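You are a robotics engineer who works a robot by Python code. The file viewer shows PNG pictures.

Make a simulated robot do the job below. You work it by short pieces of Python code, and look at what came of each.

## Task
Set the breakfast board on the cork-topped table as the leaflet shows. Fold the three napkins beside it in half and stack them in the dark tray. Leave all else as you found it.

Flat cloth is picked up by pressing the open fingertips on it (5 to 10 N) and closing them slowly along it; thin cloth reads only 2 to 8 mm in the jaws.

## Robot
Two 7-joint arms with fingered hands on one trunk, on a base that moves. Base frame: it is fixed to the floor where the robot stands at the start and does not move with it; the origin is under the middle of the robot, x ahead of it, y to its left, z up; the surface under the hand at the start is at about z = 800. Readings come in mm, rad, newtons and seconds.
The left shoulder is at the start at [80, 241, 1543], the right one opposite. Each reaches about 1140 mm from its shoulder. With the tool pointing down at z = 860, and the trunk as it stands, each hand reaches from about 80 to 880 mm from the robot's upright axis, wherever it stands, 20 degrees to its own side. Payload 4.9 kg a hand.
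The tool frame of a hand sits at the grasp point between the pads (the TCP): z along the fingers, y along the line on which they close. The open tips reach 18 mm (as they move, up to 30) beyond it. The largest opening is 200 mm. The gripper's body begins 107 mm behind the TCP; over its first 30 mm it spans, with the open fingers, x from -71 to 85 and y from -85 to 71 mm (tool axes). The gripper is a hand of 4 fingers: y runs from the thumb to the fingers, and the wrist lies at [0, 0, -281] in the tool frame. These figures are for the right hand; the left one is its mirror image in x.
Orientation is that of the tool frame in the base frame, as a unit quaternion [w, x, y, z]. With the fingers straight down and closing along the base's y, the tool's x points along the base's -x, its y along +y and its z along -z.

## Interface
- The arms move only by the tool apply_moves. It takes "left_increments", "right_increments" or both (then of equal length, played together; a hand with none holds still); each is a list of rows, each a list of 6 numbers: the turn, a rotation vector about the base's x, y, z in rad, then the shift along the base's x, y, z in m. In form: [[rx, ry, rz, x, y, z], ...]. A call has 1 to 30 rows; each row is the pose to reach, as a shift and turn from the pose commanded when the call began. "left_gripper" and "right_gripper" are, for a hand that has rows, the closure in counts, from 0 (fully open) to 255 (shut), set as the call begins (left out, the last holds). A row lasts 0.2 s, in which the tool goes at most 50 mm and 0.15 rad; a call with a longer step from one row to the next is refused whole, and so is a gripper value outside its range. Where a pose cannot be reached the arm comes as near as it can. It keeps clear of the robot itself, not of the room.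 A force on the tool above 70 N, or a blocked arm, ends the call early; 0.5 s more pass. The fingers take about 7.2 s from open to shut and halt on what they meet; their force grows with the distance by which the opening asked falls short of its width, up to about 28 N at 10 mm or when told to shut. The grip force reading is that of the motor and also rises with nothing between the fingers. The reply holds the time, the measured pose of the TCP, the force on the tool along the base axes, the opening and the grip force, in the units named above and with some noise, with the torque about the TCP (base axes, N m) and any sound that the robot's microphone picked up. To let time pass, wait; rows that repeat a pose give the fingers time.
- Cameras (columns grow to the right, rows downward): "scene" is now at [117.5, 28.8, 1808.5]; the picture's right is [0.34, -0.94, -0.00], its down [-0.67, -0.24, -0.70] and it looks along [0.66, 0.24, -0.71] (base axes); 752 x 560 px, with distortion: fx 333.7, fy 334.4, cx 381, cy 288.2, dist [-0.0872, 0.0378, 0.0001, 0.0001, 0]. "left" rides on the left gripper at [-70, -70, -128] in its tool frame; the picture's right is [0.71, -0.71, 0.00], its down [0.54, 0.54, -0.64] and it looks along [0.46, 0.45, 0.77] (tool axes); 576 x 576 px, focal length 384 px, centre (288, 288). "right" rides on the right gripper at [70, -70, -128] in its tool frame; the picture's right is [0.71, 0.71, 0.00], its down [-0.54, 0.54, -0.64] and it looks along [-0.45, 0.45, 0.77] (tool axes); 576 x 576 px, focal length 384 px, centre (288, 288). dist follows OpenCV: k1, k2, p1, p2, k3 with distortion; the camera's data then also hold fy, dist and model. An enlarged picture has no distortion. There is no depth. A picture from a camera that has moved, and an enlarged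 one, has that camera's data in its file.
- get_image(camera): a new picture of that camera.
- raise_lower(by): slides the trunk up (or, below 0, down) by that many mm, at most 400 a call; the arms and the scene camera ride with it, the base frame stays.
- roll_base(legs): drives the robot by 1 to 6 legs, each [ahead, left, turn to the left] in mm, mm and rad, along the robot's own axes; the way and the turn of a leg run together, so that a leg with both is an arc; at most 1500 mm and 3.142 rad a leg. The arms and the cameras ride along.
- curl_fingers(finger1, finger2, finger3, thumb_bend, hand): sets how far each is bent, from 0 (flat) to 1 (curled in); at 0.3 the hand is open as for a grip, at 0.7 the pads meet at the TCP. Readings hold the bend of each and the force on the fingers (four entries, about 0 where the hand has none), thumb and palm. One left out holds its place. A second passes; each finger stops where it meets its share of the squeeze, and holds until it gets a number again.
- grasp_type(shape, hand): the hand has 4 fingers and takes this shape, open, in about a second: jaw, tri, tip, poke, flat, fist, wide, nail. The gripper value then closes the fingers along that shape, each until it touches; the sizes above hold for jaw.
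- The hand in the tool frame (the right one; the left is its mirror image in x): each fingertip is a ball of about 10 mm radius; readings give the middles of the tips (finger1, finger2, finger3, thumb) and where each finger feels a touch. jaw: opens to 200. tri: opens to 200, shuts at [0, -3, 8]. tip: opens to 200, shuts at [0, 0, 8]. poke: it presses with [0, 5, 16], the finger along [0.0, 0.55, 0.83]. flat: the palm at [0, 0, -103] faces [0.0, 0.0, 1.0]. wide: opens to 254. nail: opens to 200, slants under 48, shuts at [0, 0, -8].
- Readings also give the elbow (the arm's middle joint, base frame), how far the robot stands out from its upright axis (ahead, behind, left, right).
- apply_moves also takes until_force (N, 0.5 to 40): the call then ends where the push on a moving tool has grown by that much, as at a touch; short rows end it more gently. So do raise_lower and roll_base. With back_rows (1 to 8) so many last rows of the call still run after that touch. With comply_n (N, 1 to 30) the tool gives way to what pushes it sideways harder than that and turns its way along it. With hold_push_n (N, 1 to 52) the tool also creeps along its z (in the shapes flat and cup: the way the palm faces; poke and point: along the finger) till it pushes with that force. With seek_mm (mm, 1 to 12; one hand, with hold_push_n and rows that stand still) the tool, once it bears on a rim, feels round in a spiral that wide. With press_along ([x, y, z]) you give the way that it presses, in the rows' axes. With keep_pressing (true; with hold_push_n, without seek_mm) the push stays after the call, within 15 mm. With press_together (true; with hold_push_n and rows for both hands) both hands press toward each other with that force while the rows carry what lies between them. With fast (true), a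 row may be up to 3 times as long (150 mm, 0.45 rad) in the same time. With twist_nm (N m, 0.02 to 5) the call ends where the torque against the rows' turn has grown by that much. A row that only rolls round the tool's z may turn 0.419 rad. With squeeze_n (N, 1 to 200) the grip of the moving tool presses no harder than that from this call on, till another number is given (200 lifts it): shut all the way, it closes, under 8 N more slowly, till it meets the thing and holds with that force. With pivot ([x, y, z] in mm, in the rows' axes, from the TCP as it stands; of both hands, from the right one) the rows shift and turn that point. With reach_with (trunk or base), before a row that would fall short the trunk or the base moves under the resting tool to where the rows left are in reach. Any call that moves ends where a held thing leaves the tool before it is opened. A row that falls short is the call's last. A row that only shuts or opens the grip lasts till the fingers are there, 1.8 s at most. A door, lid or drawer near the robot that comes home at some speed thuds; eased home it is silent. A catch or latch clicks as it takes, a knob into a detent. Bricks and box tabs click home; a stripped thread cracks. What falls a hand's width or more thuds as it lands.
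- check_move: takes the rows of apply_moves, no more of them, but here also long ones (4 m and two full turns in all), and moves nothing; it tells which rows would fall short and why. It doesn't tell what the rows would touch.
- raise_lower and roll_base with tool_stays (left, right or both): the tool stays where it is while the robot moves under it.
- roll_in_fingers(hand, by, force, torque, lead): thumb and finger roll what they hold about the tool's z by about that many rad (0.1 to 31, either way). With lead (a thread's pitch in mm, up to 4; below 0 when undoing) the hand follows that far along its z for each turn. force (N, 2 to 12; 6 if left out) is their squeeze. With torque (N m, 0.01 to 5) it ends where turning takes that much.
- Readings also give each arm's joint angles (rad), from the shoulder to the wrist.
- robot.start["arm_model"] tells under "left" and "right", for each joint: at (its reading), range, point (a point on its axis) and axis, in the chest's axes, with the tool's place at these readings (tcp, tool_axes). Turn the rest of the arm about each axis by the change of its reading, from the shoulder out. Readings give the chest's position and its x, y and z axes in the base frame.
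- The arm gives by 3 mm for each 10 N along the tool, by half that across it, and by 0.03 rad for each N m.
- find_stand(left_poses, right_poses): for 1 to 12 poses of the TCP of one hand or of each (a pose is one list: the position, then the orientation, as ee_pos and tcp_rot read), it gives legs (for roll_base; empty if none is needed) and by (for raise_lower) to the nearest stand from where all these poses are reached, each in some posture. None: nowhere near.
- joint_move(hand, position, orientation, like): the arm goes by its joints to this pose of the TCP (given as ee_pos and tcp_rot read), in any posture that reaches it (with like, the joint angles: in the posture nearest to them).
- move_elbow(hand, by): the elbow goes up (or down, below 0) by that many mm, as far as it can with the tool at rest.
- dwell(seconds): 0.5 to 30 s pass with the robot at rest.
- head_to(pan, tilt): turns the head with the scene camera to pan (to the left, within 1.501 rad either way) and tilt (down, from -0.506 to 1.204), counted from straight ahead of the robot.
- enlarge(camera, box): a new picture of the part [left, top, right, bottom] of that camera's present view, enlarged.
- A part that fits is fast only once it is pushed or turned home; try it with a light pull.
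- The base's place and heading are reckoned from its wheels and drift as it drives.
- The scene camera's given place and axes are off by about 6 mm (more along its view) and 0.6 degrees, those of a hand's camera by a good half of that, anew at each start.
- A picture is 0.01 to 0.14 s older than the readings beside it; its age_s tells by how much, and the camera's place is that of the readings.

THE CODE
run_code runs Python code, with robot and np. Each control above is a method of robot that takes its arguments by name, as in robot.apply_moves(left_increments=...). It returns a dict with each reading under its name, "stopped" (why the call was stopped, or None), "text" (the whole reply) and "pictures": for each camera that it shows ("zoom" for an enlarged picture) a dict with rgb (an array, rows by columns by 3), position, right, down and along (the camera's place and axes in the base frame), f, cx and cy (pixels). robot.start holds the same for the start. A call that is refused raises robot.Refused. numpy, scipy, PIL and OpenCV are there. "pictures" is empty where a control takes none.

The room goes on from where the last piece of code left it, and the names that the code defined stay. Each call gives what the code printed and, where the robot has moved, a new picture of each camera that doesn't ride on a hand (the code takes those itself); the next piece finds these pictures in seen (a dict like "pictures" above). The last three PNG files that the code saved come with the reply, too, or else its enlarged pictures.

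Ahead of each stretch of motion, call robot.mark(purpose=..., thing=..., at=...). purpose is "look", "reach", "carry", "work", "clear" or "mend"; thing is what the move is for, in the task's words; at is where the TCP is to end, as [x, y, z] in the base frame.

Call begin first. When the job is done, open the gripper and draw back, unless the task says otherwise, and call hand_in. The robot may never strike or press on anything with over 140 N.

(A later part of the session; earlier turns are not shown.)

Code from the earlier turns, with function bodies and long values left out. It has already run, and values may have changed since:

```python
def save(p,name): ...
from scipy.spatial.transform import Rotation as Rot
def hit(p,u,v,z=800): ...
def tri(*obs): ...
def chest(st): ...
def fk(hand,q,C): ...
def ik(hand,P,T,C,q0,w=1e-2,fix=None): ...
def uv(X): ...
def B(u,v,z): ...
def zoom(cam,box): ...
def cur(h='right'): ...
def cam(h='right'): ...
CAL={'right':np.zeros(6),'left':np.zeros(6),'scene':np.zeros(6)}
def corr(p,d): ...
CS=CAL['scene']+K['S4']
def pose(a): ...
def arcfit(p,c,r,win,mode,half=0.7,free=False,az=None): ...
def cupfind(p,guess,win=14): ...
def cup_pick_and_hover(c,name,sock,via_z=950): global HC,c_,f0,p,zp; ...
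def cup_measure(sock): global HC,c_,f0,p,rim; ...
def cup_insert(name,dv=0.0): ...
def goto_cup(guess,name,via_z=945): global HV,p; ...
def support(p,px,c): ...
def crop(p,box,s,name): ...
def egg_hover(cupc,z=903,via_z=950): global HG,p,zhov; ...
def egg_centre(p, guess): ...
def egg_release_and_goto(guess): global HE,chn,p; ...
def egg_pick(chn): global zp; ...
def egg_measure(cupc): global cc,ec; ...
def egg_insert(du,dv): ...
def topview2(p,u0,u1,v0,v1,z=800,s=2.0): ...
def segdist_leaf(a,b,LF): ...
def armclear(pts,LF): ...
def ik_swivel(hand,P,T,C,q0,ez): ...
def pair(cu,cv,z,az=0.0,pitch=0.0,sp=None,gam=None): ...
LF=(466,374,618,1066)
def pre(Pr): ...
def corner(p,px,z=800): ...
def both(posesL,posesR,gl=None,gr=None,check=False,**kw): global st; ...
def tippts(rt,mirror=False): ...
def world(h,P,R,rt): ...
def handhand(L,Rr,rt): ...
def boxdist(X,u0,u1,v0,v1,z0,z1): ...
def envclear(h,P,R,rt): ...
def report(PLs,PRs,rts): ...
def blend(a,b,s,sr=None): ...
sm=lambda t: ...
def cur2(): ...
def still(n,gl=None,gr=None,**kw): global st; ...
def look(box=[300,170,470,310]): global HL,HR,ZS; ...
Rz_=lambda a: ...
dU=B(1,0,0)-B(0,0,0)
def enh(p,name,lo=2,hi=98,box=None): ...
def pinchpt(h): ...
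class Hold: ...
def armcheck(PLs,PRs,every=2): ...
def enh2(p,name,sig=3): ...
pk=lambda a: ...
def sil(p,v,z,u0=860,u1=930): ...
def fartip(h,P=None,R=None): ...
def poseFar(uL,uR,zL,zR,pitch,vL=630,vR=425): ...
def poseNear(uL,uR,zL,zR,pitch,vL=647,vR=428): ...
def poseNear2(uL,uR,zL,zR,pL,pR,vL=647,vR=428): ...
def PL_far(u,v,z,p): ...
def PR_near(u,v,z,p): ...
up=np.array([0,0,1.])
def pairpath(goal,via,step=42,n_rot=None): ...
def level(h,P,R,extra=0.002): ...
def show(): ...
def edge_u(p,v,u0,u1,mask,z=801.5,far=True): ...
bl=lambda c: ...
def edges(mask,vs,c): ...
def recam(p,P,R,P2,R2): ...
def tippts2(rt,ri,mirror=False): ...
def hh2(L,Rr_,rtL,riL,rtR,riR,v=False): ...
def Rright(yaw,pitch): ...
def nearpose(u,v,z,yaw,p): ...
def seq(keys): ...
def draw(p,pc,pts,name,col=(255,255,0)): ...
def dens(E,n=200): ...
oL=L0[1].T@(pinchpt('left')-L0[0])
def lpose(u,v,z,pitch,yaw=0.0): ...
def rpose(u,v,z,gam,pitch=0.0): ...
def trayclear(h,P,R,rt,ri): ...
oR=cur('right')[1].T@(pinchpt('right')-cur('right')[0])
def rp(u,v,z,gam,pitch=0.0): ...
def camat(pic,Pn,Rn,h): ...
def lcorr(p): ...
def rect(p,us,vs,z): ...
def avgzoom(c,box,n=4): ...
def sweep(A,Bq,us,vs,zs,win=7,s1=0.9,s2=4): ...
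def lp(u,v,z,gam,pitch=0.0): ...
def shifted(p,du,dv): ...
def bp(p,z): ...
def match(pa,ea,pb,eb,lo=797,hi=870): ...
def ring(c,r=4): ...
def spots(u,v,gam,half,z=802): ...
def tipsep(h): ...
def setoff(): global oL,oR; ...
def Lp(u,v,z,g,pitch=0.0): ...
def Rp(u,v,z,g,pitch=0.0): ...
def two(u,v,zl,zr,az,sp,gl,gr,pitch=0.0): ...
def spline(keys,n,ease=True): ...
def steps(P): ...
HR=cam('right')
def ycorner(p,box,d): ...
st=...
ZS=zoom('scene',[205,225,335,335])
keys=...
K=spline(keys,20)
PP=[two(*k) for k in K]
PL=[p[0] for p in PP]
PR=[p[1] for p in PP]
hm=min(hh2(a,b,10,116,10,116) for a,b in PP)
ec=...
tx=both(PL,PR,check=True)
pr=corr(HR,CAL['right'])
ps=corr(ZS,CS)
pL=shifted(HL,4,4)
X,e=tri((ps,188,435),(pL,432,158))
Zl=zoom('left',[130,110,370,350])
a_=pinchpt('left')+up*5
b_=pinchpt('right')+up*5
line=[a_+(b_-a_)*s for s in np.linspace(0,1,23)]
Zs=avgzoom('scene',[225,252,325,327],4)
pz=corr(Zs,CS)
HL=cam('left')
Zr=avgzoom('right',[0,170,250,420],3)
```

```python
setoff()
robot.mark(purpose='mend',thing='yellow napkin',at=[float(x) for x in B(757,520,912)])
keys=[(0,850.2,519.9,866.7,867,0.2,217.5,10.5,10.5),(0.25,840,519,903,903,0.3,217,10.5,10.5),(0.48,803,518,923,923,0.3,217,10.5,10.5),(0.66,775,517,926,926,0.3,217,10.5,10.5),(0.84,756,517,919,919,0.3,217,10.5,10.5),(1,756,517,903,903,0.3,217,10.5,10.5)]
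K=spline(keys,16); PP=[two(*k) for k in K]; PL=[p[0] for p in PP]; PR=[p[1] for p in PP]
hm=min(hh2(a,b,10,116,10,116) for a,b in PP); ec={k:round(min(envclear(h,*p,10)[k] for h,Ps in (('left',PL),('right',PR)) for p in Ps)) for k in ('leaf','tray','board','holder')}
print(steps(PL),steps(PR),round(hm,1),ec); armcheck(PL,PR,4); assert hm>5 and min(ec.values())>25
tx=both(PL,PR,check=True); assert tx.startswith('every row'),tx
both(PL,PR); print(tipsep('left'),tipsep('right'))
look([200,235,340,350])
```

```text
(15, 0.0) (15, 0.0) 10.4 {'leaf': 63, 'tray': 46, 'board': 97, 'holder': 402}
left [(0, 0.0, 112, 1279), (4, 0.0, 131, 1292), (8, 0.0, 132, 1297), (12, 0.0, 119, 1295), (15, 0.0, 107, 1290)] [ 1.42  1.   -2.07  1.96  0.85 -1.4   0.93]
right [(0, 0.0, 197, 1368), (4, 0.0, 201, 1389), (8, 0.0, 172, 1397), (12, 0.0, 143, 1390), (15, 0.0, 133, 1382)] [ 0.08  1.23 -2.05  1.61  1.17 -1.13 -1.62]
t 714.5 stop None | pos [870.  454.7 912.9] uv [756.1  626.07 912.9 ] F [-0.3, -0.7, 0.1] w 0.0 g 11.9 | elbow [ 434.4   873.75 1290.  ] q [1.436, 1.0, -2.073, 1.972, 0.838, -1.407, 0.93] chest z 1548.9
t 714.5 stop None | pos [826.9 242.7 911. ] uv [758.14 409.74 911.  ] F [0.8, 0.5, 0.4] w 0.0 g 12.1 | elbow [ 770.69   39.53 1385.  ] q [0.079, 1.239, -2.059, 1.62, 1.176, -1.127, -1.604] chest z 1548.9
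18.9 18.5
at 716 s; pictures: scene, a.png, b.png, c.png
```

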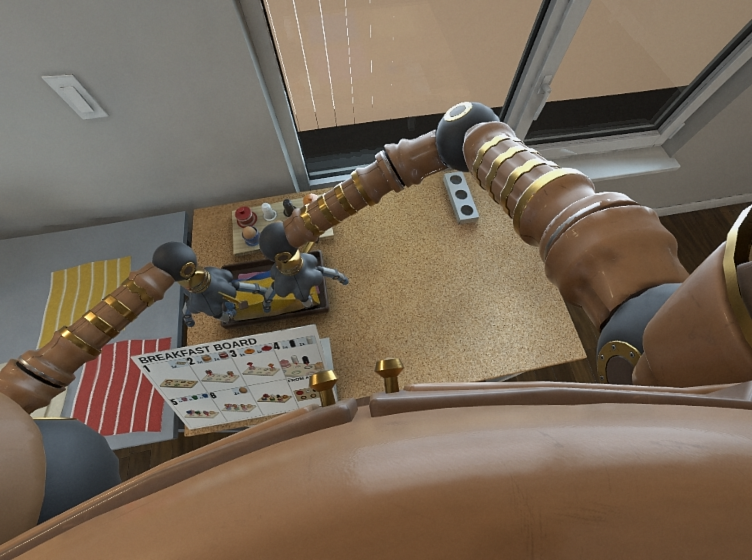

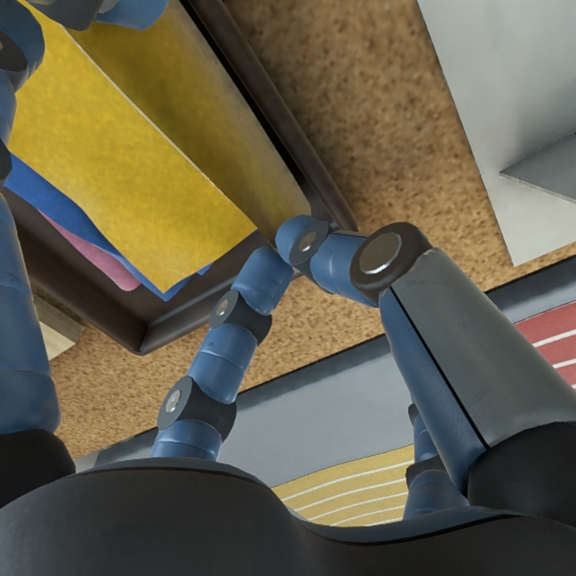

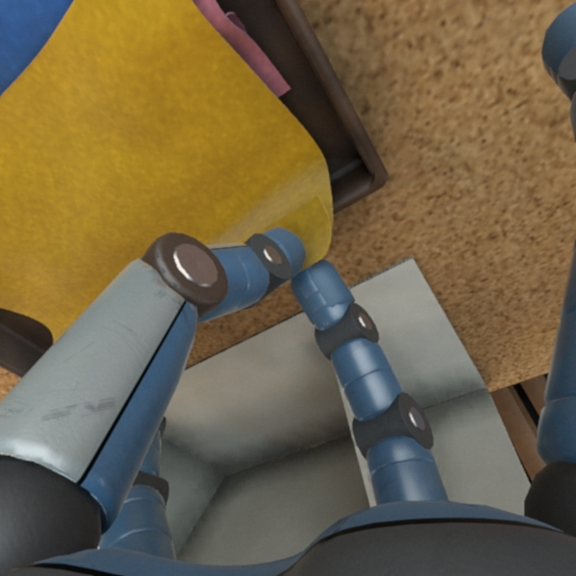

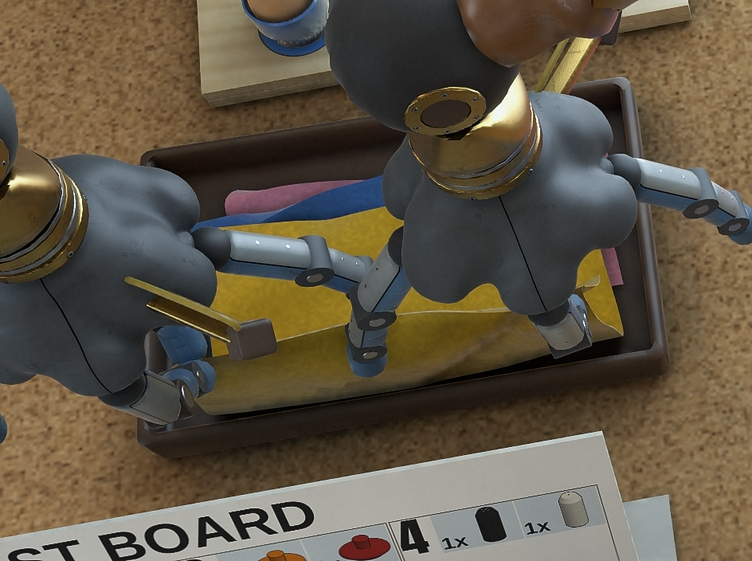

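```python
pr=corr(HR,CAL['right']); ps=corr(ZS,CS); pL=shifted(HL,4,4)
X,e=tri((ps,622,335),(pr,325,160)); print('bend right',uv(X).round(1),e)
print('top boundary'); match(pL,[(240,212),(200,172),(160,130),(120,88),(85,53),(60,25)],ps,[(215,358),(280,340),(340,326),(410,317),(470,314),(530,312)],850,960)
print('near bulge'); 
for a in [(215,415),(300,406),(400,388),(500,364),(620,337)]: print(a,[uv(hit(ps,*a,z)).round().tolist() for z in (812,825,840)])
print('bottom edge left'); 
for a in [(165,293),(120,252),(85,218),(10,155)]: print(a,[uv(hit(pL,*a,z)).round().tolist() for z in (815,825,835)])
for a in [(215,234),(300,220),(380,208)]: print(a,[uv(hit(ps,*a,z)).round().tolist() for z in (815,825,835)])
print(uv(pinchpt('left')).round(1),uv(pinchpt('right')).round(1))
Zs=avgzoom('scene',[225,280,325,330],4); Zs['rgb']=np.clip(Zs['rgb']*1.35,0,255).astype(np.uint8); save(Zs,'c.png')
Zr=avgzoom('right',[130,100,370,340],3); Zr['rgb']=np.clip(Zr['rgb']*1.2,0,255).astype(np.uint8); save(Zr,'b.png')
Zl=avgzoom('left',[40,0,340,300],3); Zl['rgb']=np.clip(Zl['rgb']*1.2,0,255).astype(np.uint8); save(Zl,'a.png')
```

```text
bend right [760.3 386.6 822.9] [0.3, 0.3]
top boundary
(240, 212) [[780.0, 616.0, 861.0]]
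(200, 172) [[776.0, 585.0, 878.0], [781.0, 588.0, 865.0]]
(160, 130) [[776.0, 562.0, 880.0], [779.0, 563.0, 874.0]]
(120, 88) [[765.0, 543.0, 905.0], [767.0, 543.0, 900.0], [769.0, 543.0, 896.0], [772.0, 543.0, 891.0], [774.0, 543.0, 887.0]]
(85, 53) [[753.0, 535.0, 933.0], [754.0, 534.0, 930.0], [756.0, 534.0, 927.0], [758.0, 533.0, 923.0]]
(60, 25) [[749.0, 529.0, 941.0]]
near bulge
(215, 415) [[762.0, 650.0, 812.0], [756.0, 645.0, 825.0], [750.0, 639.0, 840.0]]
(300, 406) [[757.0, 597.0, 812.0], [752.0, 592.0, 825.0], [746.0, 587.0, 840.0]]
(400, 388) [[757.0, 533.0, 812.0], [751.0, 530.0, 825.0], [745.0, 525.0, 840.0]]
(500, 364) [[760.0, 468.0, 812.0], [755.0, 466.0, 825.0], [749.0, 463.0, 840.0]]
(620, 337) [[764.0, 390.0, 812.0], [758.0, 388.0, 825.0], [752.0, 386.0, 840.0]]
bottom edge left
(165, 293) [[893.0, 656.0, 815.0], [885.0, 652.0, 825.0], [876.0, 647.0, 835.0]]
(120, 252) [[891.0, 611.0, 815.0], [883.0, 608.0, 825.0], [875.0, 605.0, 835.0]]
(85, 218) [[888.0, 579.0, 815.0], [880.0, 578.0, 825.0], [872.0, 577.0, 835.0]]
(10, 155) [[889.0, 527.0, 815.0], [881.0, 528.0, 825.0], [873.0, 529.0, 835.0]]
(215, 234) [[889.0, 646.0, 815.0], [884.0, 642.0, 825.0], [878.0, 638.0, 835.0]]
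(300, 220) [[888.0, 590.0, 815.0], [883.0, 587.0, 825.0], [877.0, 583.0, 835.0]]
(380, 208) [[887.0, 537.0, 815.0], [881.0, 534.0, 825.0], [876.0, 531.0, 835.0]]
[755.6 626.8 904. ] [756.5 409.  903.4]
at 723 s; pictures: c.png, b.png, a.png
```

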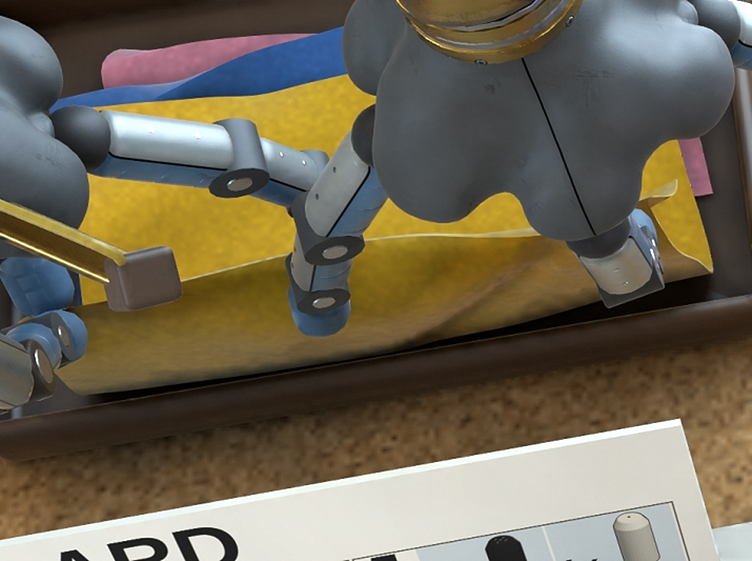

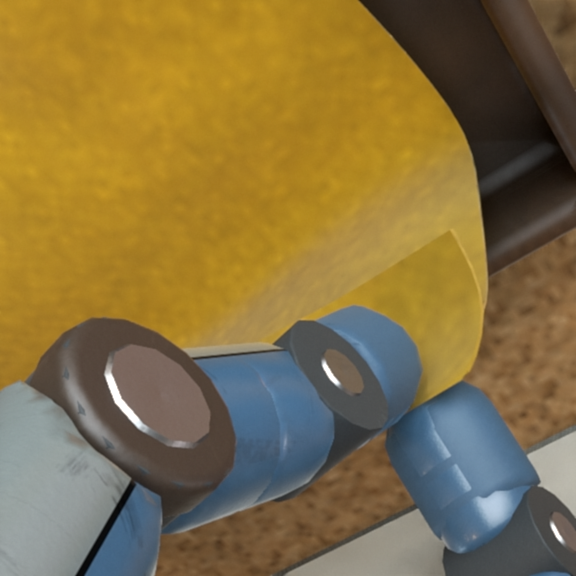

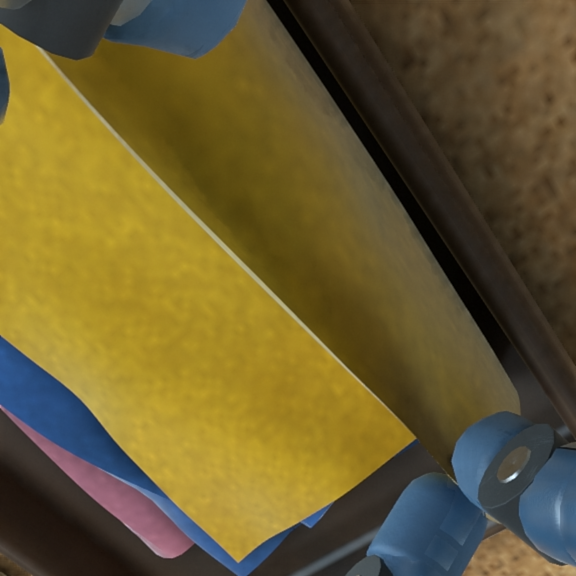

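```python
setoff()
p_=-np.radians(20)
keys=[(0,756,517.9,904,903.4,0.2,217.8,10.5,10.5,0),(0.25,795,518,901,901,0.3,220,10.5,10.5,p_*0.5),(0.5,827,519,881,881,0.3,221,10.5,10.5,p_),(0.62,829,519,870,870,0.3,221,10.5,10.5,p_),(0.82,819,519,855,855,0.3,221,10.5,10.5,p_),(1,810,519,846,846,0.3,221,10.5,10.5,p_)]
K=spline(keys,18); PP=[two(*k) for k in K]; PL=[p[0] for p in PP]; PR=[p[1] for p in PP]
hm=min(hh2(a,b,10,116,10,116) for a,b in PP); ec={k:round(min(envclear(h,*p,10)[k] for h,Ps in (('left',PL),('right',PR)) for p in Ps)) for k in ('leaf','tray','board','holder')}
print(steps(PL),steps(PR),round(hm,1),ec); armcheck(PL,PR,4)
print(trayclear('left',*PL[-1],10,116),trayclear('right',*PR[-1],10,116))
for h,(P,R) in (('left',PL[-1]),('right',PR[-1])): print(h,[uv(P+R@np.array(t)).round() for t in st[h+'_fingertips']])
print(both(PL,PR,check=True)[:200])
```

```text
(11, 0.057) (11, 0.057) 10.5 {'leaf': 57, 'tray': 23, 'board': 144, 'holder': 407}
left [(0, 0.0, 106, 1287), (4, 0.0, 96, 1279), (8, 0.0, 62, 1260), (12, 0.0, 44, 1253), (16, 0.0, 30, 1250), (17, 0.0, 29, 1250)] [ 1.55  0.9  -2.21  1.89  0.46 -1.06  0.95]
right [(0, 0.0, 133, 1385), (4, 0.0, 121, 1391), (8, 0.0, 87, 1378), (12, 0.0, 72, 1365), (16, 0.0, 55, 1355), (17, 0.0, 53, 1355)] [ 0.    1.17 -2.18  1.54  0.74 -1.12 -1.33]
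[23.1, 103.9, 138.8, 38.7] [23.6, 104.3, 29.7, 150.3]
left [array([828., 516., 856.]), array([818., 632., 850.]), array([789., 742., 841.]), array([801., 627., 842.])]
right [array([832., 295., 856.]), array([802., 406., 843.]), array([793., 523., 841.]), array([819., 411., 849.])]
every row is in reach
left fingertips at the last pose, as now bent (base frame): [[918.0, 331.0, 856.0], [932.0, 446.0, 849.0], [927.0, 561.0, 842.0], [914.0, 446.0, 842.0]]
right fingertips at the l
at 727 s; pictures: scene
```

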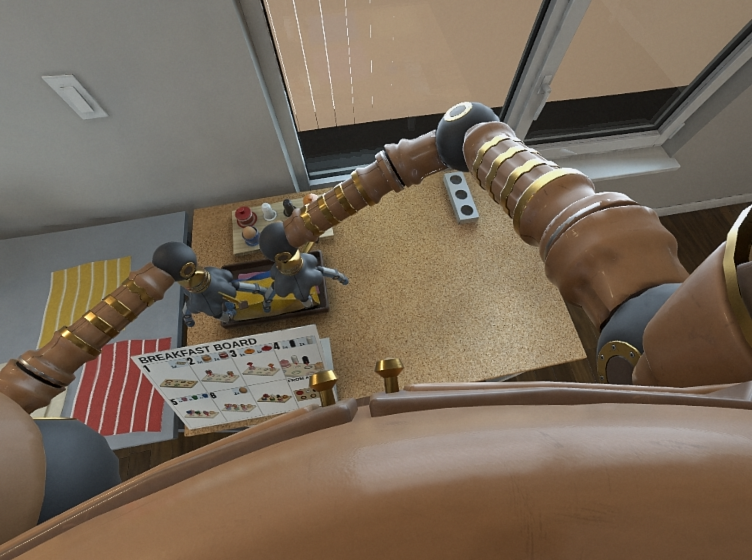

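```python
p_=-np.radians(10)
keys=[(0,756,517.9,904,903.4,0.2,217.8,10.5,10.5,0),(0.27,795,518,901,901,0.3,220,10.5,10.5,p_*0.4),(0.52,828,519,882,882,0.3,221,10.5,10.5,p_),(0.65,831,519,870,870,0.3,221,10.5,10.5,p_),(0.84,823,519,856,856,0.3,221,10.5,10.5,p_),(1,814,519,846,846,0.3,221,10.5,10.5,p_)]
K=spline(keys,17); PP=[two(*k) for k in K]; PL=[p[0] for p in PP]; PR=[p[1] for p in PP]
hm=min(hh2(a,b,10,116,10,116) for a,b in PP); ec={k:round(min(envclear(h,*p,10)[k] for h,Ps in (('left',PL),('right',PR)) for p in Ps)) for k in ('leaf','tray','board','holder')}
print(steps(PL),steps(PR),round(hm,1),ec); armcheck(PL,PR,4); assert hm>5 and min(ec.values())>15
q=np.array(st['left_joint angles']); 
for P,R in PL: q=ik('left',P,R,chest(st),q)[0]
assert armclear(fk('left',q,chest(st))[2],LF)>45
tx=both(PL,PR,check=True); assert tx.startswith('every row'),tx
robot.mark(purpose='work',thing='yellow napkin',at=[float(x) for x in B(814,519,855)])
both(PL,PR); print(tipsep('left'),tipsep('right'))
look([205,235,345,345])
```

```text
(12, 0.037) (12, 0.037) 10.5 {'leaf': 69, 'tray': 31, 'board': 128, 'holder': 405}
left [(0, 0.0, 107, 1288), (4, 0.0, 108, 1284), (8, 0.0, 89, 1271), (12, 0.0, 72, 1263), (16, 0.0, 59, 1259)] [ 1.41  0.92 -2.1   1.81  0.67 -1.19  0.9 ]
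right [(0, 0.0, 135, 1385), (4, 0.0, 146, 1389), (8, 0.0, 135, 1382), (12, 0.0, 122, 1369), (16, 0.0, 106, 1360)] [ 0.02  1.18 -2.12  1.46  0.98 -1.04 -1.56]
t 733.7 stop None | pos [925.5 445.4 854.9] uv [812.32 628.54 854.9 ] F [0.4, -0.4, 0.2] w 0.0 g 11.9 | elbow [ 433.33  850.01 1261.  ] q [1.429, 0.916, -2.101, 1.822, 0.665, -1.192, 0.895] chest z 1549.1
t 733.7 stop None | pos [882.3 229.8 853.9] uv [815.01 408.68 853.9 ] F [0.1, 0.3, -0.1] w 0.0 g 12.0 | elbow [ 758.28   59.38 1360.  ] q [0.03, 1.182, -2.119, 1.473, 0.972, -1.054, -1.548] chest z 1549.1
18.2 18.5
at 734 s; pictures: scene, a.png, b.png, c.png
```

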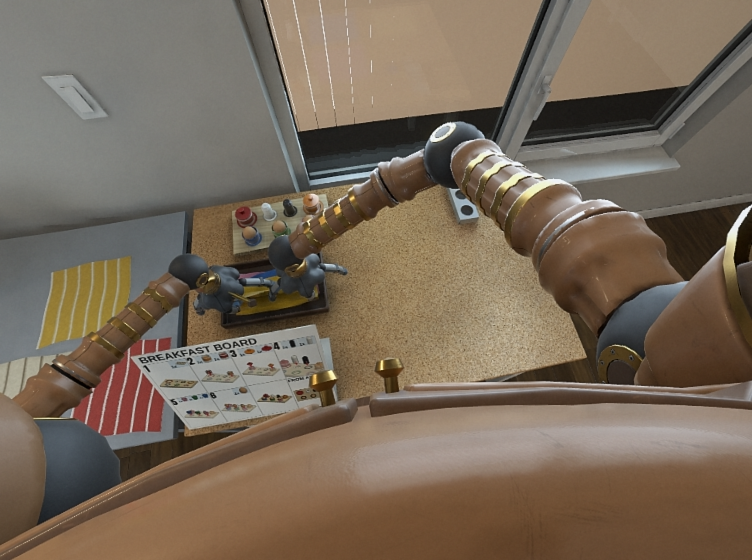

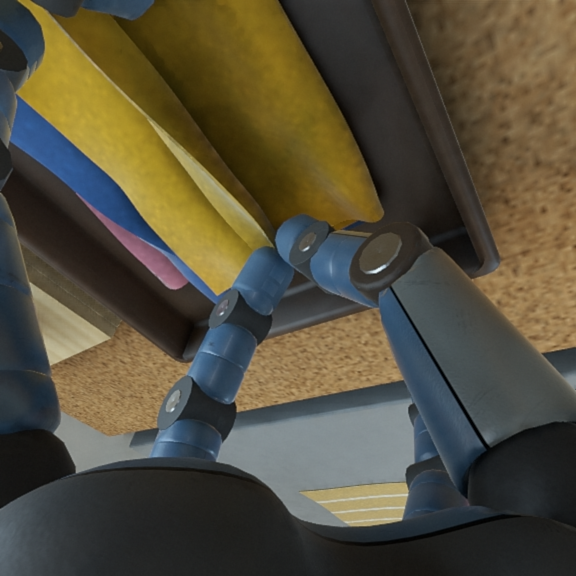

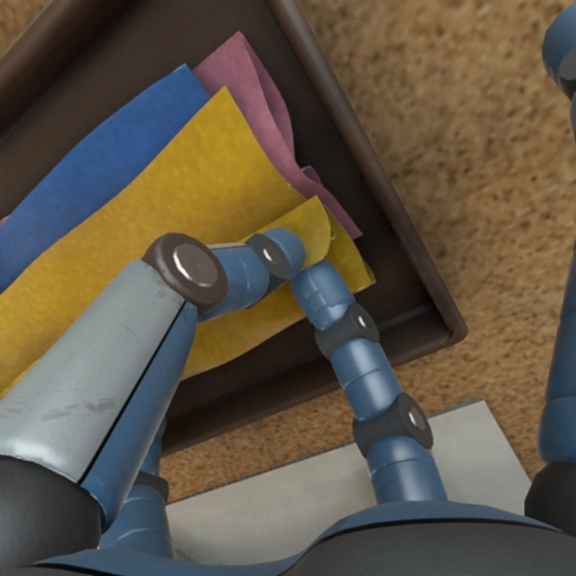

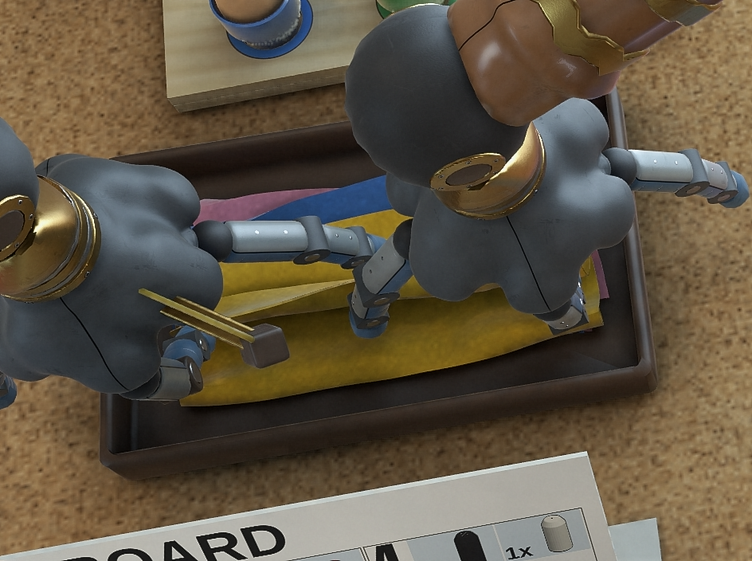

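```python
def bz(c,box,name,k=1.3,n=4):
    Z=avgzoom(c,box,n); Z['rgb']=np.clip(Z['rgb']*k,0,255).astype(np.uint8); save(Z,name); return Z
Zs=bz('scene',[228,270,322,325],'c.png',1.4); Zl=bz('left',[0,0,330,330],'a.png'); Zr=bz('right',[190,120,410,340],'b.png')
pz=corr(Zs,CS); pL=shifted(Zl,4,4); prz=corr(Zr,CAL['right'])
```

```text
at 734 s; pictures: c.png, a.png, b.png
```

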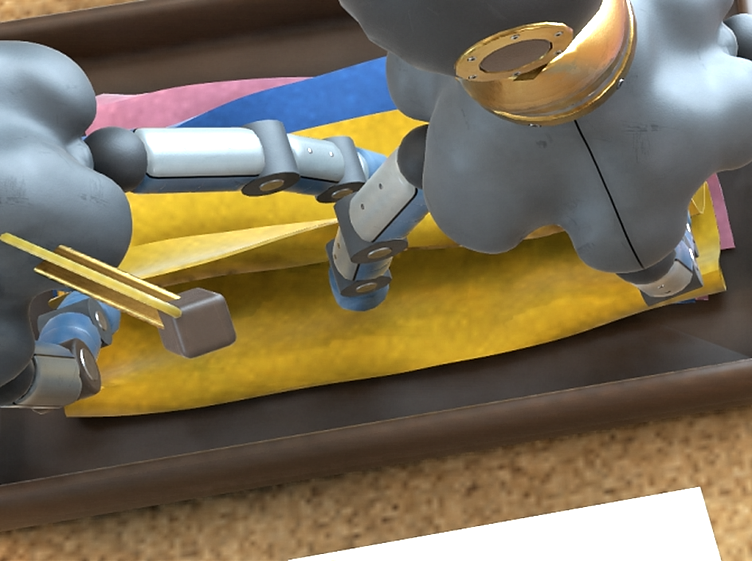

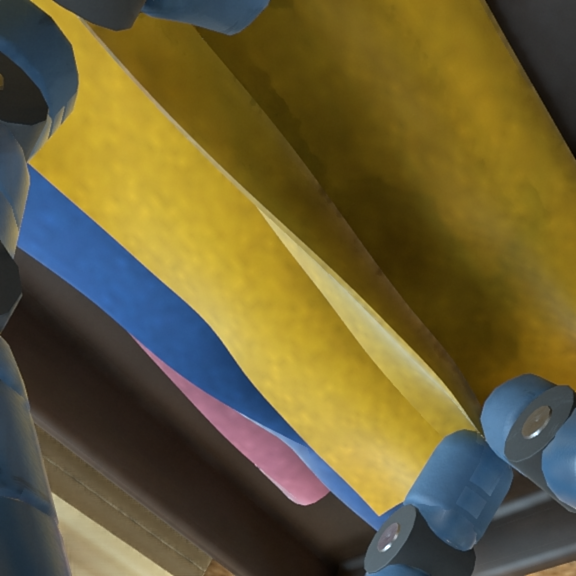

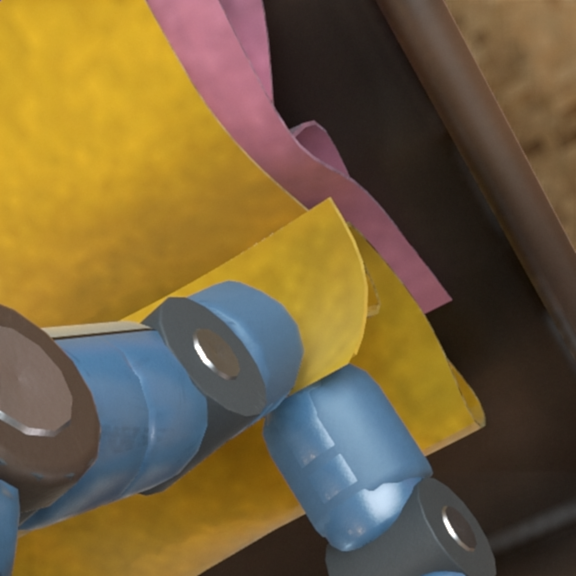

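```python
a_=pinchpt('left')+up*4; b_=pinchpt('right')+up*4
line=[a_+(b_-a_)*s for s in np.linspace(0,1,23)]
draw(Zs,pz,line,'c.png',(255,0,0)); draw(Zl,pL,line,'a.png',(255,0,0))
print('dark line'); match(pL,[(440,350),(380,270),(320,187),(260,110),(200,35)],pz,[(130,292),(180,282),(250,271),(330,262),(400,254),(450,249)],815,880)
print('white line'); match(pL,[(440,385),(380,325),(320,262),(260,205),(200,150),(140,90),(85,22)],pz,[(130,283),(180,268),(230,254),(290,236),(340,222),(400,213)],815,880)
print('sliver edge'); match(pL,[(430,425),(380,365),(330,300),(290,245)],pz,[(130,246),(180,238),(240,228),(300,222),(340,219)],810,880)
print(uv(pinchpt('left')).round(1),uv(pinchpt('right')).round(1))
for a,b in [((725,290),(484,425))]:
    X,e=tri((pz,*a),(prz,*b)); print(uv(X).round(1),e)
for a in [(68,416),(200,408),(340,382),(500,355),(620,315),(725,290)]: print(a,[uv(hit(pz,*a,z)).round().tolist() for z in (808,815,825)])
pr=corr(HR,CAL['right'])
for a in [(224,86),(130,183),(60,235),(0,295)]: print(a,[uv(hit(pr,*a,z)).round().tolist() for z in (822,828,836)])
```

```text
dark line
(440, 350) [[813.0, 601.0, 847.0]]
(380, 270) [[816.0, 582.0, 839.0]]
(320, 187) [[817.0, 562.0, 834.0]]
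(260, 110) [[812.0, 546.0, 844.0], [813.0, 546.0, 841.0]]
(200, 35) [[808.0, 534.0, 851.0]]
white line
(440, 385) [[811.0, 603.0, 858.0]]
(380, 325) [[814.0, 587.0, 856.0]]
(320, 262) [[819.0, 572.0, 850.0]]
(260, 205) [[820.0, 557.0, 851.0]]
(200, 150) [[820.0, 545.0, 855.0], [821.0, 545.0, 852.0]]
(140, 90) [[822.0, 533.0, 853.0], [823.0, 533.0, 851.0]]
(85, 22) [[825.0, 521.0, 848.0], [826.0, 520.0, 847.0]]
sliver edge
(430, 425) []
(380, 365) [[842.0, 605.0, 826.0]]
(330, 300) [[845.0, 586.0, 819.0]]
(290, 245) [[847.0, 570.0, 814.0], [848.0, 570.0, 812.0]]
[813.1 628.6 846.1] [814.8 407.9 846.1]
[778.9 388.1 820.8] [0.4, 0.4]
(68, 416) [[782.0, 651.0, 808.0], [779.0, 648.0, 815.0], [775.0, 644.0, 825.0]]
(200, 408) [[775.0, 600.0, 808.0], [772.0, 597.0, 815.0], [768.0, 594.0, 825.0]]
(340, 382) [[775.0, 544.0, 808.0], [772.0, 543.0, 815.0], [768.0, 540.0, 825.0]]
(500, 355) [[774.0, 481.0, 808.0], [771.0, 479.0, 815.0], [767.0, 477.0, 825.0]]
(620, 315) [[782.0, 432.0, 808.0], [779.0, 431.0, 815.0], [775.0, 429.0, 825.0]]
(725, 290) [[784.0, 389.0, 808.0], [781.0, 388.0, 815.0], [777.0, 387.0, 825.0]]
(224, 86) [[888.0, 396.0, 822.0], [887.0, 395.0, 828.0], [887.0, 393.0, 836.0]]
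(130, 183) [[882.0, 457.0, 822.0], [882.0, 453.0, 828.0], [882.0, 448.0, 836.0]]
(60, 235) [[884.0, 507.0, 822.0], [884.0, 502.0, 828.0], [883.0, 495.0, 836.0]]
(0, 295) [[880.0, 569.0, 822.0], [879.0, 561.0, 828.0], [879.0, 551.0, 836.0]]
at 734 s; pictures: c.png, a.png
```

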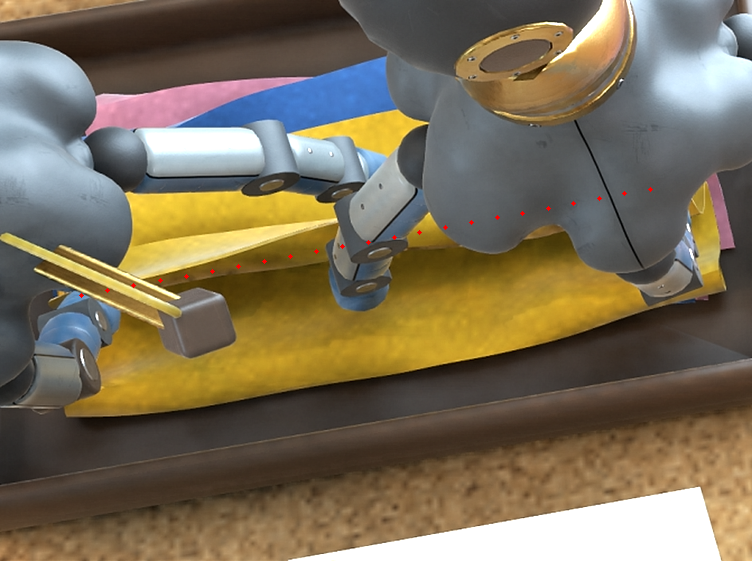

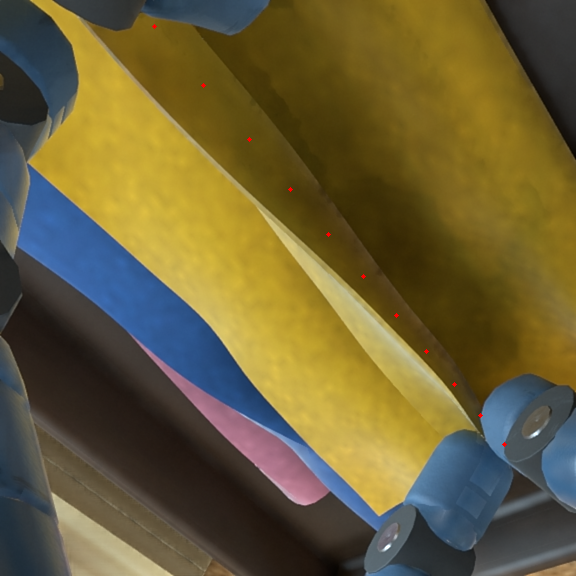

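```python
def two2(u,v,zl,zr,az,sp,gl,gr,pitch=0.0,roll=0.0):
    d=np.array([-np.sin(np.radians(az)),np.cos(np.radians(az))])*sp/2
    RL=Rot.from_rotvec(-dU*roll).as_matrix()@lp(0,0,0,gl,pitch)[1]; RR=Rot.from_rotvec(dU*roll).as_matrix()@rpose(0,0,0,gr,pitch)[1]
    return (B(u+d[0],v+d[1],zl)-RL@oL,RL),(B(u-d[0],v-d[1],zr)-RR@oR,RR)
def gate(PP,emin=15,amin=45,rt=10,ri=116):
    PL=[p[0] for p in PP]; PR=[p[1] for p in PP]
    hm=min(hh2(a,b,rt,ri,rt,ri) for a,b in PP); ec={k:round(min(envclear(h,*p,rt)[k] for h,Ps in (('left',PL),('right',PR)) for p in Ps)) for k in ('leaf','tray','board','holder')}
    am=[]
    for h,Ps in (('left',PL),('right',PR)):
        q=np.array(st[h+'_joint angles']); c=[]
        for P,R in Ps: q=ik(h,P,R,chest(st),q)[0]; c.append(armclear(fk(h,q,chest(st))[2],LF))
        am.append(round(min(c)))
    print(steps([cur('left')]+PL),steps([cur('right')]+PR),round(hm,1),ec,am)
    assert hm>5 and min(ec.values())>emin and min(am)>amin
    tx=both(PL,PR,check=True); assert tx.startswith('every row'),tx
    return PL,PR
setoff()
keys=[(0,814,518.3,846.1,846.1,0.4,220.7,10.5,10.5,p_),(0.2,812,517,900,900,0.3,219,10.5,10.5,p_*0.4),(0.42,828,516,965,965,0.3,218,10.5,10.5,0),(0.68,872,515,1035,1035,0.3,218,10.5,10.5,0),(0.86,903,514,1078,1078,0.3,218,10.5,10.5,0),(1,915,514,1080,1080,0.3,218,10.5,10.5,0)]
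PL,PR=gate([two2(*k) for k in spline(keys,18)])
robot.mark(purpose='mend',thing='yellow napkin',at=[float(x) for x in B(915,514,1089)])
both(PL,PR); print(tipsep('left'),tipsep('right'))
ZS=zoom('scene',[205,225,335,335]); Zr=zoom('right',[70,50,400,380]); save(ZS,'c.png'); save(Zr,'b.png')
```

```text
(22, 0.033) (22, 0.033) 10.5 {'leaf': 112, 'tray': 32, 'board': 139, 'holder': 407} [65, 112]
t 737.9 stop None | pos [1025.1  418.4 1088.9] uv [ 915.36  622.9  1088.9 ] F [-0.4, -1.0, -0.3] w 0.0 g 12.4 | elbow [ 573.59  863.54 1372.  ] q [1.098, 1.169, -1.628, 1.819, 1.164, -1.614, 0.901] chest z 1548.7
t 737.9 stop None | pos [ 981.7  206.  1087.5] uv [ 917.19  406.12 1087.5 ] F [-0.8, 1.0, 0.2] w 0.0 g 12.6 | elbow [ 797.56   23.78 1492.  ] q [0.115, 1.47, -1.85, 1.473, 1.489, -1.286, -1.943] chest z 1548.7
18.2 18.5
at 739 s; pictures: scene, c.png, b.png
```

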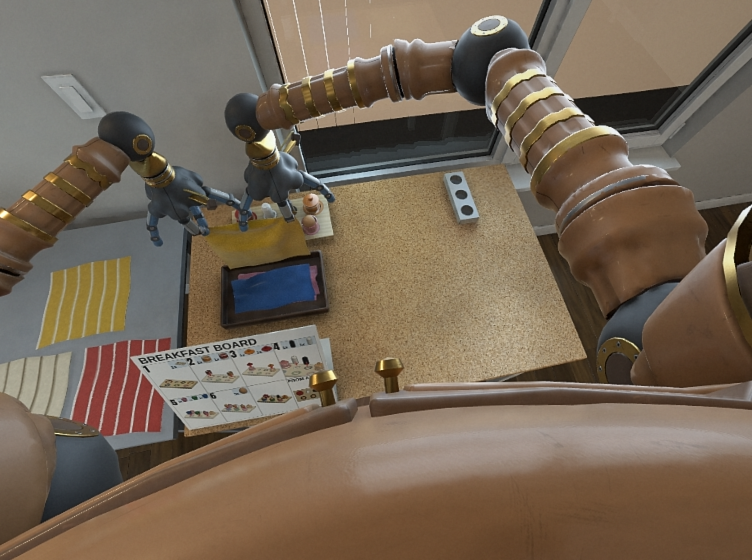

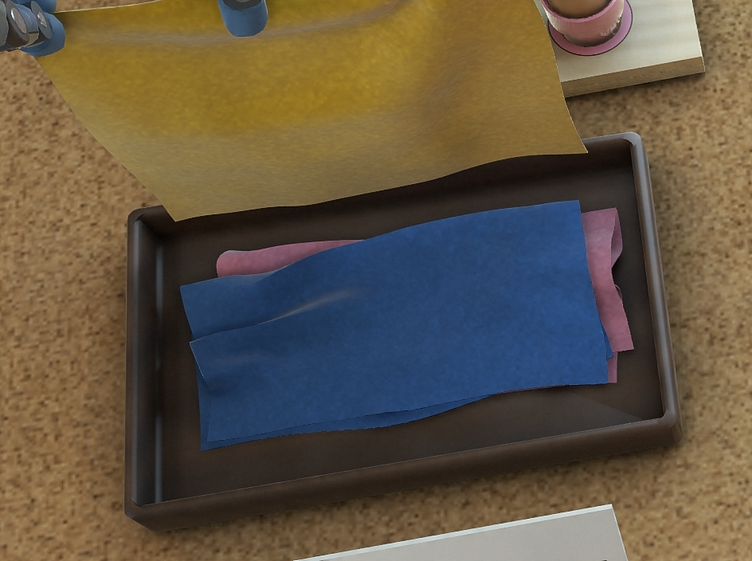

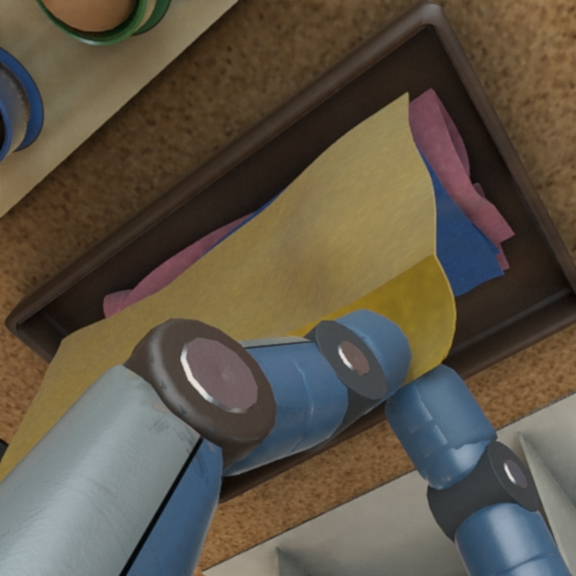

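```python
prz=corr(Zr,CAL['right']); ps=corr(ZS,CS)
for a,b in [((587,152),(408,93)),((176,221),(63,338))]:
    X,e=tri((ps,*a),(prz,*b)); print(uv(X).round(1),e)
match(ps,[(530,155),(470,167),(410,185),(340,199),(280,207),(220,211)],prz,[(408,93),(370,116),(330,145),(295,180),(260,214),(215,246),(170,284),(130,306),(95,323),(63,338)],845,900)
print(uv(pinchpt('left')).round(1),uv(pinchpt('right')).round(1))
```

```text
[919.3 390.2 859.6] [0.6, 0.6]
[922.  646.1 856.1] [1.3, 1.3]
(530, 155) [[922.0, 425.0, 863.0]]
(470, 167) [[919.0, 462.0, 867.0]]
(410, 185) [[915.0, 501.0, 864.0]]
(340, 199) [[914.0, 543.0, 864.0]]
(280, 207) [[915.0, 580.0, 864.0]]
(220, 211) [[920.0, 617.0, 864.0], [920.0, 618.0, 864.0]]
[ 914.6  623.  1080.1] [ 915.6  405.3 1079.9]
at 739 s; pictures: none, as the robot has not moved
```

```python
setoff()
keys=[(0,915.1,514.2,1080.1,1079.9,0.3,217.7,10.5,10.5),(0.17,912,518.5,1060,1060,0.3,218,10.5,10.5),(0.36,899,519,1044,1044,0.3,218,10.5,10.5),(0.58,875,519,1032,1032,0.3,218,10.5,10.5),(0.82,851,519,1009,1009,0.3,218,10.5,10.5),(1,836,519,988,988,0.3,218,10.5,10.5)]
PL,PR=gate([two2(*k) for k in spline(keys,14)])
robot.mark(purpose='work',thing='yellow napkin',at=[float(x) for x in B(836,519,997)])
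both(PL,PR); print(tipsep('left'),tipsep('right'))
look([195,215,355,345])
pr=corr(HR,CAL['right']); ps=corr(ZS,CS)
```

```text
(12, 0.003) (12, 0.008) 10.5 {'leaf': 149, 'tray': 149, 'board': 172, 'holder': 436} [183, 249]
t 745.4 stop None | pos [949.  439.5 996.3] uv [836.53 627.67 996.3 ] F [-0.1, -0.4, 0.4] w 0.0 g 12.4 | elbow [ 502.08  872.84 1323.  ] q [1.271, 1.063, -1.836, 1.92, 1.002, -1.522, 0.911] chest z 1549.4
t 745.4 stop None | pos [905.1 226.8 995.5] uv [837.94 410.49 995.5 ] F [-0.3, 2.6, 0.9] w 0.0 g 12.3 | elbow [ 787.72   26.8  1440.  ] q [0.108, 1.36, -1.958, 1.578, 1.335, -1.189, -1.768] chest z 1549.4
18.6 18.5
at 747 s; pictures: scene, a.png, b.png, c.png
```

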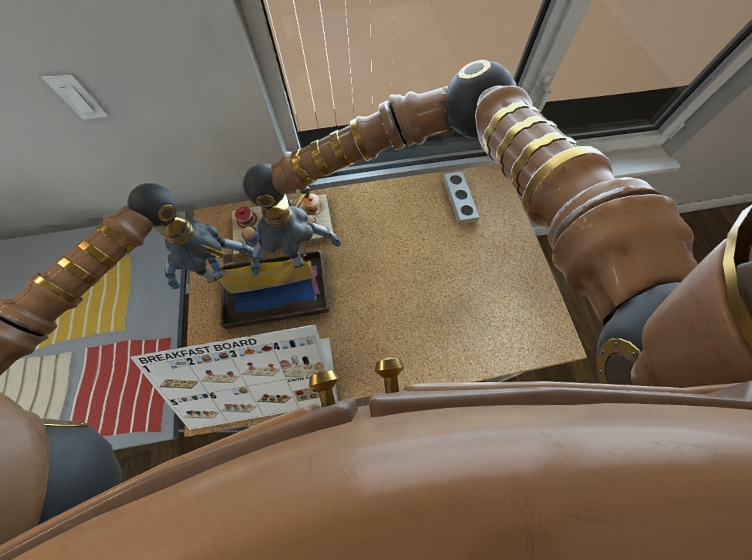

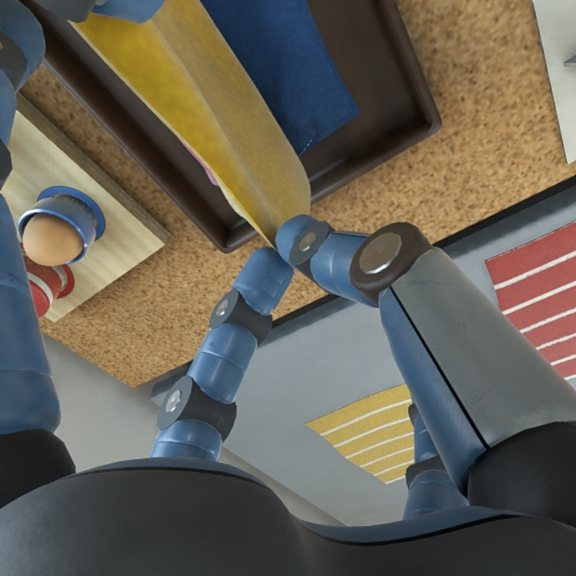

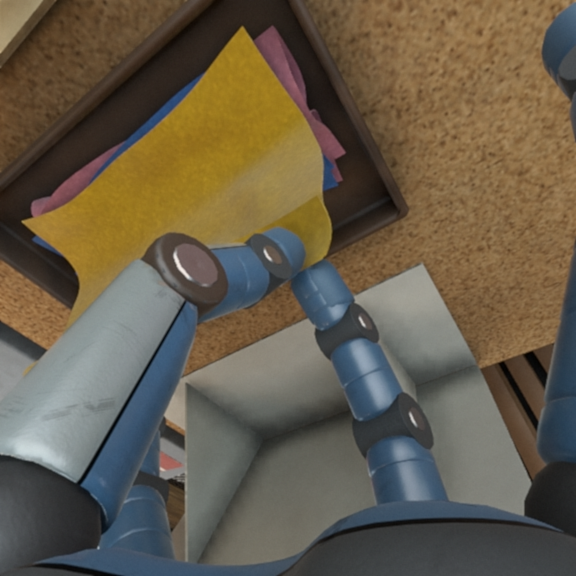

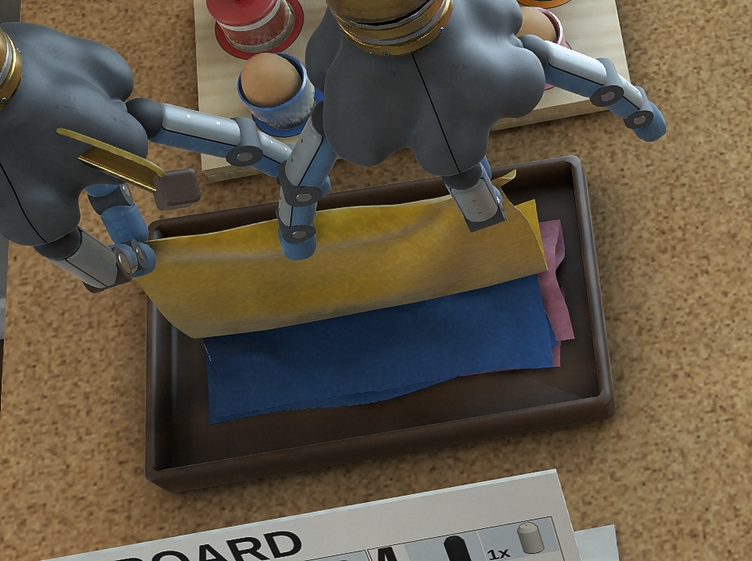

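```python
X,e=tri((ps,536,200),(pr,243,25)); print(uv(X).round(1),e)
for a in [(243,25),(205,72),(160,120),(110,162),(70,203),(22,220)]: print(a,[uv(hit(pr,*a,z)).round().tolist() for z in (815,828,840)])
for a in [(547,269),(370,308),(190,337)]: print(a,[uv(hit(ps,*a,z)).round().tolist() for z in (830,845,860)])
```

```text
[913.4 396.  828.7] [0.4, 0.4]
(243, 25) [[913.0, 398.0, 815.0], [913.0, 397.0, 828.0], [914.0, 395.0, 840.0]]
(205, 72) [[907.0, 437.0, 815.0], [907.0, 434.0, 828.0], [908.0, 431.0, 840.0]]
(160, 120) [[902.0, 487.0, 815.0], [903.0, 481.0, 828.0], [904.0, 476.0, 840.0]]
(110, 162) [[902.0, 544.0, 815.0], [903.0, 536.0, 828.0], [904.0, 529.0, 840.0]]
(70, 203) [[898.0, 602.0, 815.0], [899.0, 591.0, 828.0], [900.0, 582.0, 840.0]]
(22, 220) [[912.0, 652.0, 815.0], [912.0, 639.0, 828.0], [913.0, 627.0, 840.0]]
(547, 269) [[853.0, 394.0, 830.0], [845.0, 392.0, 845.0], [837.0, 390.0, 860.0]]
(370, 308) [[846.0, 527.0, 830.0], [839.0, 523.0, 845.0], [831.0, 519.0, 860.0]]
(190, 337) [[849.0, 658.0, 830.0], [841.0, 652.0, 845.0], [834.0, 646.0, 860.0]]
at 747 s; pictures: none, as the robot has not moved
```

```python
setoff()
p_=-np.radians(17); r_=np.radians(5)
c=(0.3,)
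keys=[(0,836,519,987.5,987.5,0.3,218,10.5,10.5,0,0),(0.17,812,519,950,950,0.3,218,10.5,10.5,0,0),(0.32,790,519.5,915,915,0.3,218,10.5,10.5,0,0),(0.43,777,520,893,893,0.3,218.5,10.5,10.5,0,0),
      (0.53,797,520,886,886,0.3,220,10.5,10.5,p_*0.25,r_*0.2),(0.65,828,520,878,878,0.3,221,10.5,10.5,p_*0.65,r_*0.6),(0.76,851,520,872,872,0.3,221,10.5,10.5,p_,r_),(0.83,852,520,863,863,0.3,221,10.5,10.5,p_,r_),(0.92,845,520,851,851,0.3,221,10.5,10.5,p_,r_),(1,837,520,843,843,0.3,221,10.5,10.5,p_,r_)]
PP=[two2(*k) for k in spline(keys,27)]
print(trayclear('left',*PP[-1][0],10,116),trayclear('right',*PP[-1][1],10,116))
for h,(P,R) in (('left',PP[-1][0]),('right',PP[-1][1])): print(h,[uv(P+R@np.array(t)).round() for t in st[h+'_fingertips']])
PL,PR=gate(PP,emin=12)
robot.mark(purpose='work',thing='yellow napkin',at=[float(x) for x in B(836,520,852)])
both(PL,PR); print(tipsep('left'),tipsep('right'))
HL=cam('left'); HR=cam('right'); save(HL,'a.png'); save(HR,'b.png'); Zs=bz('scene',[222,255,328,327],'c.png',1.4)
```

```text
[39.7, 79.0, 142.6, 37.2] [38.9, 76.6, 28.9, 150.0]
left [array([856., 519., 862.]), array([845., 633., 846.]), array([816., 742., 830.]), array([828., 628., 840.])]
right [array([859., 296., 842.]), array([829., 407., 840.]), array([819., 524., 849.]), array([846., 412., 846.])]
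(11, 0.05) (11, 0.05) 10.3 {'leaf': 89, 'tray': 29, 'board': 116, 'holder': 398} [43, 91]
Traceback (most recent call last):
  File "code378", line 9, in <module>
    PL,PR=gate(PP,emin=12)
          ~~~~^^^^^^^^^^^^
  File "code374", line 14, in gate
    assert hm>5 and min(ec.values())>emin and min(am)>amin
           ^^^^^^^^^^^^^^^^^^^^^^^^^^^^^^^^^^^^^^^^^^^^^^^
AssertionError
at 747 s; pictures: none, as the robot has not moved
```

```python
p_=-np.radians(15)
keys=[(0,836,519,987.5,987.5,0.3,218,10.5,10.5,0,0),(0.17,812,519,950,950,0.3,218,10.5,10.5,0,0),(0.32,790,519.5,915,915,0.3,218,10.5,10.5,0,0),(0.43,777,520,893,893,0.3,218.5,10.5,10.5,0,0),
      (0.53,797,520,886,886,0.3,220,10.5,10.5,p_*0.25,r_*0.2),(0.65,828,520,878,878,0.3,221,10.5,10.5,p_*0.65,r_*0.6),(0.76,851,520,872,872,0.3,221,10.5,10.5,p_,r_),(0.83,852,520,863,863,0.3,221,10.5,10.5,p_,r_),(0.92,845,520,851,851,0.3,221,10.5,10.5,p_,r_),(1,837,520,843,843,0.3,221,10.5,10.5,p_,r_)]
PP=[two2(*k) for k in spline(keys,27)]
PL,PR=gate(PP,emin=12)
robot.mark(purpose='work',thing='yellow napkin',at=[float(x) for x in B(836,520,852)])
both(PL,PR); print(tipsep('left'),tipsep('right'))
HL=cam('left'); HR=cam('right'); save(HL,'a.png'); save(HR,'b.png'); Zs=bz('scene',[222,255,328,327],'c.png',1.4)
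```

```text
(11, 0.045) (11, 0.045) 10.3 {'leaf': 89, 'tray': 29, 'board': 113, 'holder': 398} [49, 101]
t 756.1 stop None | pos [947.2 443.4 853.1] uv [833.96 631.11 853.1 ] F [0.6, -0.9, 0.0] w 0.0 g 11.6 | elbow [ 413.35  847.79 1253.  ] q [1.487, 0.895, -2.093, 1.796, 0.672, -1.061, 0.827] chest z 1549.1
t 756.1 stop None | pos [904.6 226.2 851. ] uv [837.57 409.8  851.  ] F [0.9, 0.0, 0.8] w 0.0 g 12.5 | elbow [ 758.33   39.96 1357.  ] q [0.075, 1.176, -2.15, 1.503, 0.815, -0.974, -1.456] chest z 1549.1
17.9 18.5
at 757 s; pictures: scene, a.png, b.png, c.png
```

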